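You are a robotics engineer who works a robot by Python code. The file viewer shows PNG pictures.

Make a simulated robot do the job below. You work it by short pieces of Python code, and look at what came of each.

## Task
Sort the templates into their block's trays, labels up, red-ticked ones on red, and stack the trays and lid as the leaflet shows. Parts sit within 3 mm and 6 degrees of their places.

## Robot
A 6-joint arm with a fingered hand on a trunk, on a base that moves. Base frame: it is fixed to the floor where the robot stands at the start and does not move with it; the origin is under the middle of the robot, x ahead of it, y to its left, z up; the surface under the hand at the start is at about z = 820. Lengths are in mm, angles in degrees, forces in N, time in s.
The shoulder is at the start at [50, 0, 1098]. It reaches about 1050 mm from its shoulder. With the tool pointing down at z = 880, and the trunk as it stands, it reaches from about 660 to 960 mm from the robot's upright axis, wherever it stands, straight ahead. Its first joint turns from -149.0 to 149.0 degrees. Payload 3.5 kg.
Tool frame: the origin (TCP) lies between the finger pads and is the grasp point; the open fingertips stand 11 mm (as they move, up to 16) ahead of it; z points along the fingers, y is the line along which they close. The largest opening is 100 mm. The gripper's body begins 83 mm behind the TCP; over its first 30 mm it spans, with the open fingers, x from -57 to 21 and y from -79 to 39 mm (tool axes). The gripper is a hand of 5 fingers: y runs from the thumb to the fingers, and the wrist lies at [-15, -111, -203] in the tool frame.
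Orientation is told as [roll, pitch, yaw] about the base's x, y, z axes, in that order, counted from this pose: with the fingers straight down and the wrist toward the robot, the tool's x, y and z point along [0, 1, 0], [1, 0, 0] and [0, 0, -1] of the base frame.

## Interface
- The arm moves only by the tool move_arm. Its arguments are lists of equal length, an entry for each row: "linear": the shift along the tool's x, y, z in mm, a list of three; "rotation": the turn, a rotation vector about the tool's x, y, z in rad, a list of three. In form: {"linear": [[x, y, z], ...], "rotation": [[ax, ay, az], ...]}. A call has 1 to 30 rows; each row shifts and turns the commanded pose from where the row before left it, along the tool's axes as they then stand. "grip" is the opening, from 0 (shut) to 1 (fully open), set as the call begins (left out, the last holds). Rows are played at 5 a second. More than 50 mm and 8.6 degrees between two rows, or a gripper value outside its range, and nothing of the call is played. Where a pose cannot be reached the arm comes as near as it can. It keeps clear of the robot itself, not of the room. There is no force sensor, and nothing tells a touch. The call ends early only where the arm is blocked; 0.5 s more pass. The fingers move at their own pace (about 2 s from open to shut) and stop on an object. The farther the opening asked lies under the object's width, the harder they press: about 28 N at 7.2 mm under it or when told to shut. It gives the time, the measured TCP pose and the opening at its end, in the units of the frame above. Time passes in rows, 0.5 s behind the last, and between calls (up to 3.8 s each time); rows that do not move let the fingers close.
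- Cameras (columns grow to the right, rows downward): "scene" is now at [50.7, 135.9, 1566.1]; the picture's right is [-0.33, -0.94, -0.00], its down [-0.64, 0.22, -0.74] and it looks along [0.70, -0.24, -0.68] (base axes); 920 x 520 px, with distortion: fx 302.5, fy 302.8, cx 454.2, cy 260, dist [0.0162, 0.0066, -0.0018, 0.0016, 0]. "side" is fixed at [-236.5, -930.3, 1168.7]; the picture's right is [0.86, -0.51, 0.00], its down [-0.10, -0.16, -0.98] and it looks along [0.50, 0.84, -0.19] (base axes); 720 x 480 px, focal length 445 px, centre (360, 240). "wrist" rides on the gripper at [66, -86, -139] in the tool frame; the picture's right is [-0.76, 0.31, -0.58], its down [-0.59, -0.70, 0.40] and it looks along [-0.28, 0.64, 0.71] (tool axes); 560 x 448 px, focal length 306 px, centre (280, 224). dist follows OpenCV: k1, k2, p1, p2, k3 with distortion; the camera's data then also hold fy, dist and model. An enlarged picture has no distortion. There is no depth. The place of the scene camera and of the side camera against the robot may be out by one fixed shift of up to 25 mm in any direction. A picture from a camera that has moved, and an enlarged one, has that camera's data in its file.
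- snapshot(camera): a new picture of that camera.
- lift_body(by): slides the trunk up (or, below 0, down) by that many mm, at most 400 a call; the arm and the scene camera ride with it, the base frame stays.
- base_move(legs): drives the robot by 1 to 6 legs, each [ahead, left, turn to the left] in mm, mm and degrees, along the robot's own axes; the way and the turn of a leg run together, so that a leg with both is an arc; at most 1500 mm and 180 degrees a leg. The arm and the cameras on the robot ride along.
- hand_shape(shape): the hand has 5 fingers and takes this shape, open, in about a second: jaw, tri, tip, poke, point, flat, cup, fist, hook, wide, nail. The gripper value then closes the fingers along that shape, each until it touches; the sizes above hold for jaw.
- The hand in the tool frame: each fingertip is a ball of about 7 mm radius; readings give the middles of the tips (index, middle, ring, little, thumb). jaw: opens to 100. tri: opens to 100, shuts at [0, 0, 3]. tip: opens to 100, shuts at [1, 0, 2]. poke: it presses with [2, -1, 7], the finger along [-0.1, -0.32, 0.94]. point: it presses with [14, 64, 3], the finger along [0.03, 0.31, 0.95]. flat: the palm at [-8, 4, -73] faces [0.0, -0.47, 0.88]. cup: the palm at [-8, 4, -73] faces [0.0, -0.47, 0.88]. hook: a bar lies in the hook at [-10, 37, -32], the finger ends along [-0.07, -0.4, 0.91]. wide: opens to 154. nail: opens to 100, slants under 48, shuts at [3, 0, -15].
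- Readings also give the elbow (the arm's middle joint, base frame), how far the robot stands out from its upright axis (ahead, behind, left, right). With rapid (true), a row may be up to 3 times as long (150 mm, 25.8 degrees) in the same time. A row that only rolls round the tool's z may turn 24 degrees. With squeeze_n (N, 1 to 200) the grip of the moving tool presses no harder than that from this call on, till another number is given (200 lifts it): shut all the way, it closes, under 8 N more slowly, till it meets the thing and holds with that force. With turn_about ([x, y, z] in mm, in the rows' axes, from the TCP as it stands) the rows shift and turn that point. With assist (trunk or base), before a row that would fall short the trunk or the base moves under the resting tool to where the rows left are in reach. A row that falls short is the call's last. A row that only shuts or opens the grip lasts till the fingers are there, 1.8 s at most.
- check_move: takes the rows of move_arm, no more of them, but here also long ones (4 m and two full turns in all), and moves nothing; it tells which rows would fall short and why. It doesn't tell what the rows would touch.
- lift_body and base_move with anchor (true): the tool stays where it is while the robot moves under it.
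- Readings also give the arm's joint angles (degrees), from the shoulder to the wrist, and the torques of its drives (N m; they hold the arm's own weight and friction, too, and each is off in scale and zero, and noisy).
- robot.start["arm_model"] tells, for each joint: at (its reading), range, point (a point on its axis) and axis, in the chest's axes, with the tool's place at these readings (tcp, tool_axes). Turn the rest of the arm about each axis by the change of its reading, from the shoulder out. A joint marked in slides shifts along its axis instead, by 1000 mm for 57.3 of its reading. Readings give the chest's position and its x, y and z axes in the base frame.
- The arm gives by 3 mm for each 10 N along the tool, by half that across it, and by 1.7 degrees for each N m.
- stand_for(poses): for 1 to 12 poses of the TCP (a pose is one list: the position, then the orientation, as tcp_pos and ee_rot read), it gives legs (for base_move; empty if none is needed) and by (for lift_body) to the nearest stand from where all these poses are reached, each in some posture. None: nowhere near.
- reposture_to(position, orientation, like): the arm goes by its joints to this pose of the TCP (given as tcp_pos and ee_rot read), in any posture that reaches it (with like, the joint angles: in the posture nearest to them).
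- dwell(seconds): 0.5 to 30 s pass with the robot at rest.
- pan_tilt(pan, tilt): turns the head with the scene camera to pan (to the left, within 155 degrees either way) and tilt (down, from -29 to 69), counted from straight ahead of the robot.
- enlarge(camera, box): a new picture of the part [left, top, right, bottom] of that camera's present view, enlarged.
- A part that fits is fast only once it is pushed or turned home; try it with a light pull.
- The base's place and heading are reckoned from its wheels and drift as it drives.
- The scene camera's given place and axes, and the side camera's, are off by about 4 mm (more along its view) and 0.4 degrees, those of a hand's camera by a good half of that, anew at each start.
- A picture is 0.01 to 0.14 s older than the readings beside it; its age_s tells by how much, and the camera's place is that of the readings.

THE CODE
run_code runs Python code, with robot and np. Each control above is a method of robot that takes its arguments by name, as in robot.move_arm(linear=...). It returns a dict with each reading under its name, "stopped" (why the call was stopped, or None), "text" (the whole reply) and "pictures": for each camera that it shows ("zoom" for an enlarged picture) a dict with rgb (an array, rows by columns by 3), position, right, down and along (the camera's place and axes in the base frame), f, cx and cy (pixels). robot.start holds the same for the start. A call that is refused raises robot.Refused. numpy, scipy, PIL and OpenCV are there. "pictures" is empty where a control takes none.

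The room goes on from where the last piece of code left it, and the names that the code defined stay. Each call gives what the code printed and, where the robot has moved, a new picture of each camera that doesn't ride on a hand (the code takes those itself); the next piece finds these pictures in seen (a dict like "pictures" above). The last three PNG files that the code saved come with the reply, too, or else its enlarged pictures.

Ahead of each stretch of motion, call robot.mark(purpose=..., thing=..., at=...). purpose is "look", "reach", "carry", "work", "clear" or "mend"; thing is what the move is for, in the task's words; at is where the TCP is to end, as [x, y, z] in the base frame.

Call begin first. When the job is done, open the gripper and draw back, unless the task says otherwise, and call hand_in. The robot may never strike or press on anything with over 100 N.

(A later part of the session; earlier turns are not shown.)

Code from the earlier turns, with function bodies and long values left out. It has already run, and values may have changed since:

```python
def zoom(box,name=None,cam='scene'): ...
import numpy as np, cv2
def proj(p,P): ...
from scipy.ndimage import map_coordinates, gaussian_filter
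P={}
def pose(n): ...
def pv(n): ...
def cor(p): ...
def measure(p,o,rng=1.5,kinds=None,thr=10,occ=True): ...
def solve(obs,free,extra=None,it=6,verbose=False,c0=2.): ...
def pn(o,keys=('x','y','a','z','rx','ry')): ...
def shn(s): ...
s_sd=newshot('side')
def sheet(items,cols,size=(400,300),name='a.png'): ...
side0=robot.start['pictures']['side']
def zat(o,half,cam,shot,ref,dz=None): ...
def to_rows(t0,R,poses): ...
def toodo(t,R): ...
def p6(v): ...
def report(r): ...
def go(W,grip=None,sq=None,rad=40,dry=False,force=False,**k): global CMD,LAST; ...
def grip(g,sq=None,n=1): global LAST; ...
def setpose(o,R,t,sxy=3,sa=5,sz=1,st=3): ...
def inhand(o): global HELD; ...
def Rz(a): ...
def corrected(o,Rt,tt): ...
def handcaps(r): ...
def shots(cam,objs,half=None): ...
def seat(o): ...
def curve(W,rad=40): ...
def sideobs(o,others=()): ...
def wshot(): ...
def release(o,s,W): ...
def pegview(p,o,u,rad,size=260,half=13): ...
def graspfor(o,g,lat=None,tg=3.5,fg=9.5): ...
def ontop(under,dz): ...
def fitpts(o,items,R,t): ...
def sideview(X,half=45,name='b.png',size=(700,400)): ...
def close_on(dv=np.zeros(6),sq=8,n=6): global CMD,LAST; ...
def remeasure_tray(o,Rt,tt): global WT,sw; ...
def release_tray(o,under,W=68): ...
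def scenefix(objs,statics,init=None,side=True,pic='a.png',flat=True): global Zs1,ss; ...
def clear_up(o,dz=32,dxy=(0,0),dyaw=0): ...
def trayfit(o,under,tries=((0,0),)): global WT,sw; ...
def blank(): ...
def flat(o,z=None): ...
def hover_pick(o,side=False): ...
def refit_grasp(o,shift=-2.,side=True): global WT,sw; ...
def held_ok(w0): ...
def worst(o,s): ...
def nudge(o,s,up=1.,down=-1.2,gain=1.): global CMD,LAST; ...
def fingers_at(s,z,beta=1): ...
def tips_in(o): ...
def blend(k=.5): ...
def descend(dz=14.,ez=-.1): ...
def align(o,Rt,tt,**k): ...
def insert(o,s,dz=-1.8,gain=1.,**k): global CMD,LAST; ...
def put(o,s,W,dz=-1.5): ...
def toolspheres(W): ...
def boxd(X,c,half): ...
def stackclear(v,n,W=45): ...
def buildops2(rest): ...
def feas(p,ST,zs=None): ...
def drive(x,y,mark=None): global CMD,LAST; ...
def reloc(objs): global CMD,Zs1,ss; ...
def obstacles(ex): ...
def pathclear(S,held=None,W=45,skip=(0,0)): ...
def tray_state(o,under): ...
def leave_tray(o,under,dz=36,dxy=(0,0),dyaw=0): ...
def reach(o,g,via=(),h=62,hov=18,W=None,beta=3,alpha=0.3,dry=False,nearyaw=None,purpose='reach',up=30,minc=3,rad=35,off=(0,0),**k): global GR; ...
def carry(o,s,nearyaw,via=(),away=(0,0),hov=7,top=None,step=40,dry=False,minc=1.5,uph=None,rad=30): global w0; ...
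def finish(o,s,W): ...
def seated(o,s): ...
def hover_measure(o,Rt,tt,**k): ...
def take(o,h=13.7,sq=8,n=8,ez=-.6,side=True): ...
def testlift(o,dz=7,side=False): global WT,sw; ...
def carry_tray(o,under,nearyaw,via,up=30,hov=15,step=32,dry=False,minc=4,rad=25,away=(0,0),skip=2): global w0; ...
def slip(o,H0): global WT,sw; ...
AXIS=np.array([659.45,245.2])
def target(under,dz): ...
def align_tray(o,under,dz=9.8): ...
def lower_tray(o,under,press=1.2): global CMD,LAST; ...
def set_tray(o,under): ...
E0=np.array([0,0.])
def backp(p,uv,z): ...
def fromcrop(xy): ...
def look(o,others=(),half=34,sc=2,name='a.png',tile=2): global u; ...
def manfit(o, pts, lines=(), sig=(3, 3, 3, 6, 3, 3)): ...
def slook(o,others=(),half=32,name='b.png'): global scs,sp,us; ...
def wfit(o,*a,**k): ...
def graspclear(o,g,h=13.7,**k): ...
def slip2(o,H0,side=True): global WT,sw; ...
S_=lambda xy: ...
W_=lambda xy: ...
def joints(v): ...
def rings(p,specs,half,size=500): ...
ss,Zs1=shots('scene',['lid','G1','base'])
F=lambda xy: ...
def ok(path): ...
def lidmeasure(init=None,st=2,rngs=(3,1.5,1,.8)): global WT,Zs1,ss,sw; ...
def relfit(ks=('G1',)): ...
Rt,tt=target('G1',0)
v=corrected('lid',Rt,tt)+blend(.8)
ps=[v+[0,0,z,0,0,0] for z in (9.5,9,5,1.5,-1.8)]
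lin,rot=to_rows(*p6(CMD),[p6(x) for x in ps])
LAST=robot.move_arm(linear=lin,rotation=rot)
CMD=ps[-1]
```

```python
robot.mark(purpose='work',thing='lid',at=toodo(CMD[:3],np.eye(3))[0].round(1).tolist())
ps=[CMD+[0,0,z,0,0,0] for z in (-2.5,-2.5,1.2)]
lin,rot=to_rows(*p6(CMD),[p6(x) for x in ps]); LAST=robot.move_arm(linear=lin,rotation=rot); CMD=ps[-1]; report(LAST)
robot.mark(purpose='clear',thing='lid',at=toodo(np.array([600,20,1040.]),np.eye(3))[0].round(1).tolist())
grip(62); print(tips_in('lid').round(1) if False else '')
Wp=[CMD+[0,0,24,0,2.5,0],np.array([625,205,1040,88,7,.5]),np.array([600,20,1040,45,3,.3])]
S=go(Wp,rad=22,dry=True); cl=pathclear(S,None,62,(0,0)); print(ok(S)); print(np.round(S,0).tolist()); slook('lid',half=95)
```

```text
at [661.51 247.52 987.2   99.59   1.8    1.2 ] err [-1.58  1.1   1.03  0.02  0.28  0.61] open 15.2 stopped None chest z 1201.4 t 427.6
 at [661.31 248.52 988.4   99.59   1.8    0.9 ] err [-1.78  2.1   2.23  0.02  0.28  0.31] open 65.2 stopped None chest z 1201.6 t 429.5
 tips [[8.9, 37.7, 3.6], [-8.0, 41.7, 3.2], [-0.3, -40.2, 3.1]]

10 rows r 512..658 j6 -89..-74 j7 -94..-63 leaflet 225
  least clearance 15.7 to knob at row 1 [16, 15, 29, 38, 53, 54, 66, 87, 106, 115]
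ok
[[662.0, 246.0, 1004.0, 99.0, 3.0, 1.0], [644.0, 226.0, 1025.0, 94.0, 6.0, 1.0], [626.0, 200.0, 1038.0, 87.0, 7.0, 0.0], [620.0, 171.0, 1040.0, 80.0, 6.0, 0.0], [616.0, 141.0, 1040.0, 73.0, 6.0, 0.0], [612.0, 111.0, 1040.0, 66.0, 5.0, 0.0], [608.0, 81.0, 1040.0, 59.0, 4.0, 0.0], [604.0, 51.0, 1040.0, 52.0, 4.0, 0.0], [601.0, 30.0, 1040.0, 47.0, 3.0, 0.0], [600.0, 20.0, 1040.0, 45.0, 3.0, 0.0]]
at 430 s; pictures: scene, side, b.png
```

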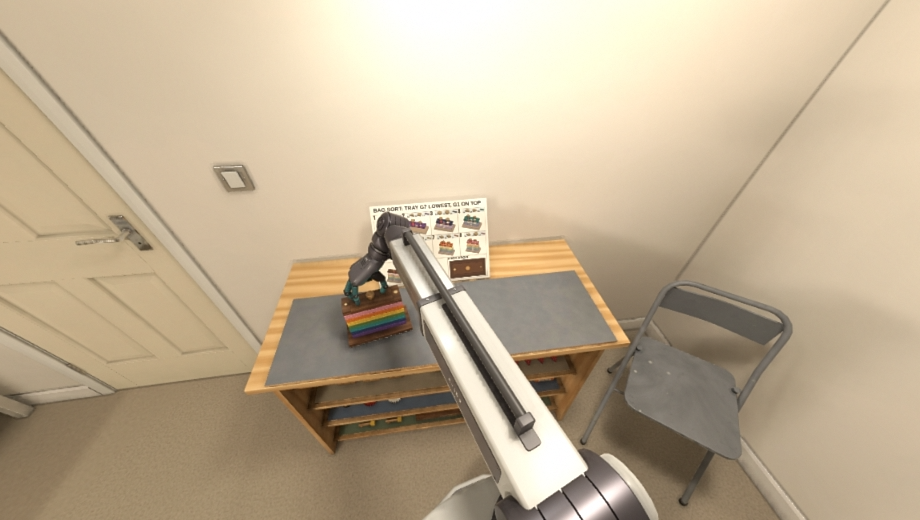

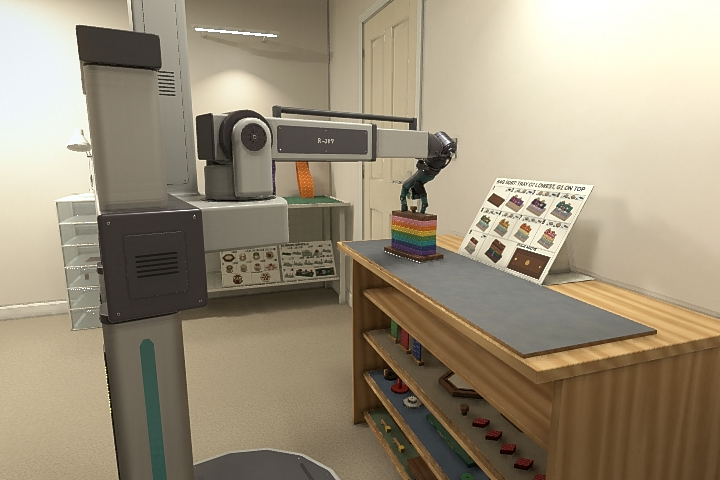

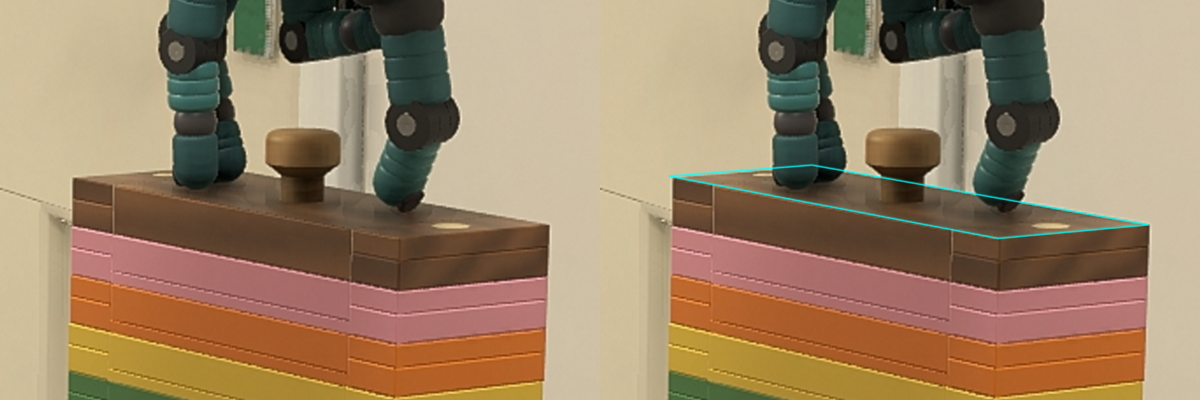

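```python
go(Wp,rad=22,hold=1); HELD=None
names=['base','G7','G6','G5','G4','G3','G2','G1','lid']
ss,Zs1=shots('scene',names)
for rng in (2.5,1): os_=[m for k in ('G4','base') for m in measure(Zs1[k],k,rng)]; solve(os_,shn(ss))
z=zoom([325,270,425,360],'a.png'); sideview(np.r_[AXIS,P['z0']+85],150,'b.png',(900,620))
```

```text
10 rows r 512..658 j6 -89..-74 j7 -94..-63 leaflet 225
 at [ 599.47   22.82 1040.9    44.99    3.4     0.6 ] err [-0.53  2.82  0.9  -0.01  0.4   0.3 ] open 61.8 stopped None chest z 1201.6 t 432.5
at 433 s; pictures: scene, side, a.png, b.png
```

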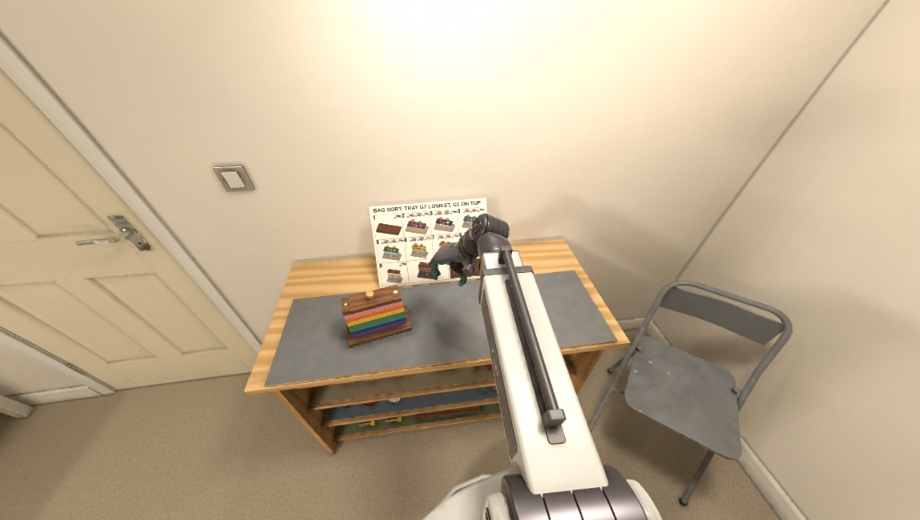

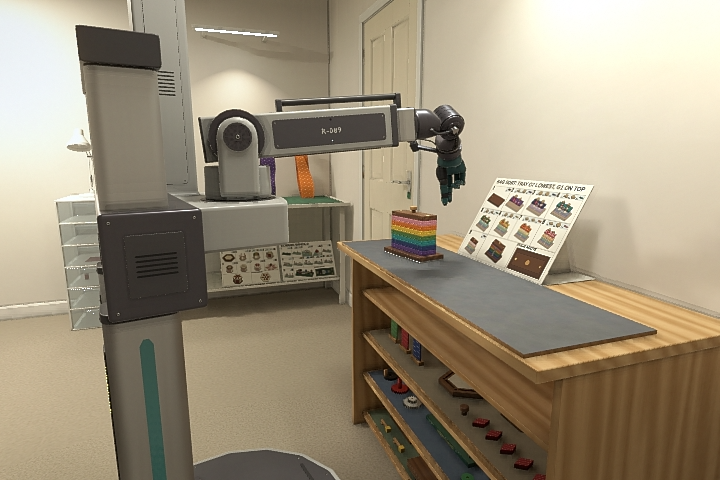

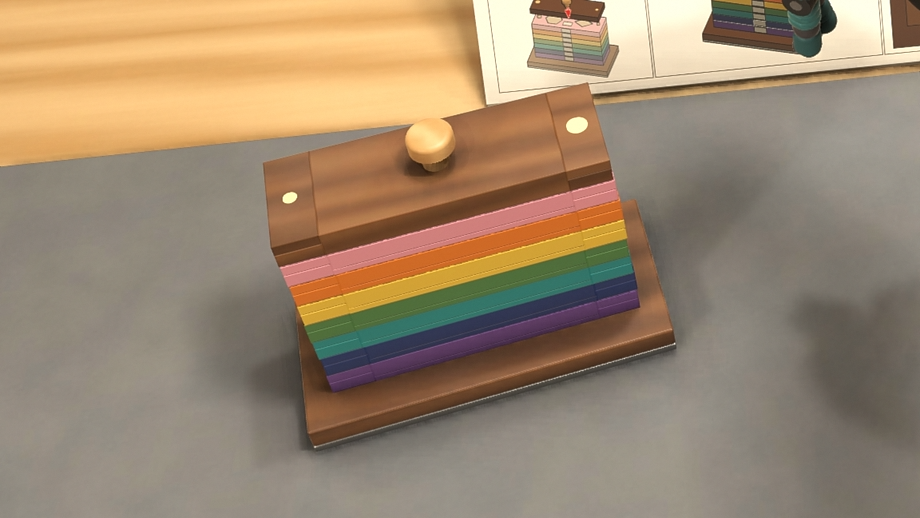

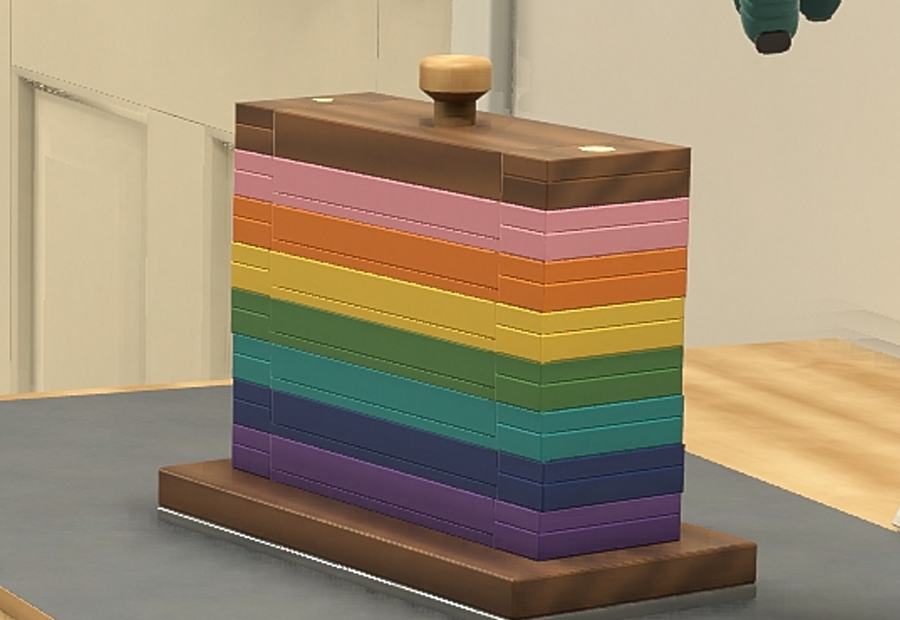

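```python
sp_={k:zat(k,100,'side',s_sd,side0) for k in names}
for k in names: sp_[k]['caps']=handcaps(LAST)
flat('lid',130.95)
for k in names[1:]: setpose(k,*pose(k),1.5,1,1e-3,1e-3)
# vertical corners, seen from the side camera
def corner(p,k,cx,cy):
    q=cor(p); R,t=pose(k); im=gaussian_filter(p['rgb'].astype(np.float32),(1,1,0)); out=[]
    for h in (3,6,10,13):
        X=R@[cx,cy,h]+t; u0=proj(q,X)[0]; mm=q['f']/((X-q['position'])@q['along']); xs=u0[0]+np.arange(-3*mm,3*mm,.25)
        pr=cv2.remap(im,xs[None].astype(np.float32),np.full((1,len(xs)),u0[1],np.float32),cv2.INTER_LINEAR)[0]
        g=np.linalg.norm(np.gradient(pr,axis=0),axis=1); out.append((xs[g.argmax()]-u0[0])/mm)
    return np.median(out)
for k in names[1:]:
    for rng in (1.2,.8):
        oo=[m for m in measure(Zs1[k],k,rng)+measure(sp_[k],k,rng)] if k=='lid' else []
        if oo: solve(oo,pn(k))
    x,y,a=pv(k)[:3]
    print(k,'model off axis %.2f %.2f  angle %.2f'%(x-AXIS[0],y-AXIS[1],a-90),'| corner misfit mm',np.round([corner(sp_[k],k,cx,cy) for cx,cy in ((85,29),(-85,29),(-85,-29))],2))
sheet([(Zs1['G4'],'G4',130,['lid','base'],[])],1,(900,620),'a.png')
```

```text
G7 model off axis 0.73 -0.66  angle 0.14 | corner misfit mm [-0.59 -1.27 -0.77]
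G6 model off axis 0.99 -0.65  angle -0.08 | corner misfit mm [-0.52 -0.42 -0.3 ]
G5 model off axis -0.04 -0.28  angle 0.42 | corner misfit mm [ 0.2  -0.82 -0.44]
G4 model off axis -0.11 -0.05  angle 0.29 | corner misfit mm [-0.1  -1.22 -0.71]
G3 model off axis -0.62 -0.22  angle 0.23 | corner misfit mm [-0.17 -0.5  -0.45]
G2 model off axis -1.02 -0.54  angle 0.51 | corner misfit mm [ 0.69 -0.18 -0.05]
G1 model off axis -0.73 -0.12  angle 0.20 | corner misfit mm [0.54 0.27 0.28]
lid model off axis 1.13 0.85  angle 0.08 | corner misfit mm [-0.26 -0.51 -0.46]
at 433 s; pictures: a.png
```

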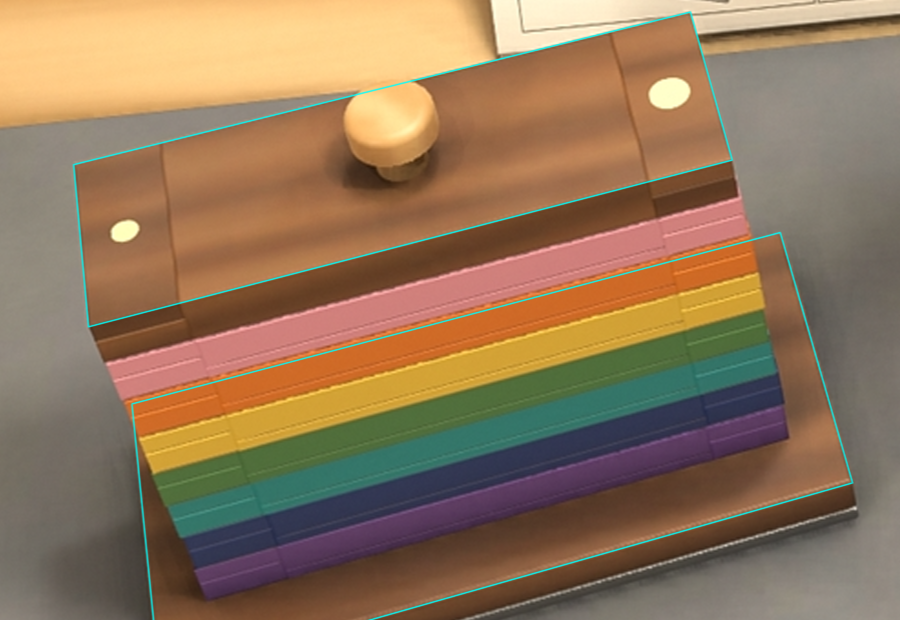

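Request:
hand_in()

```text
Handed in.
```

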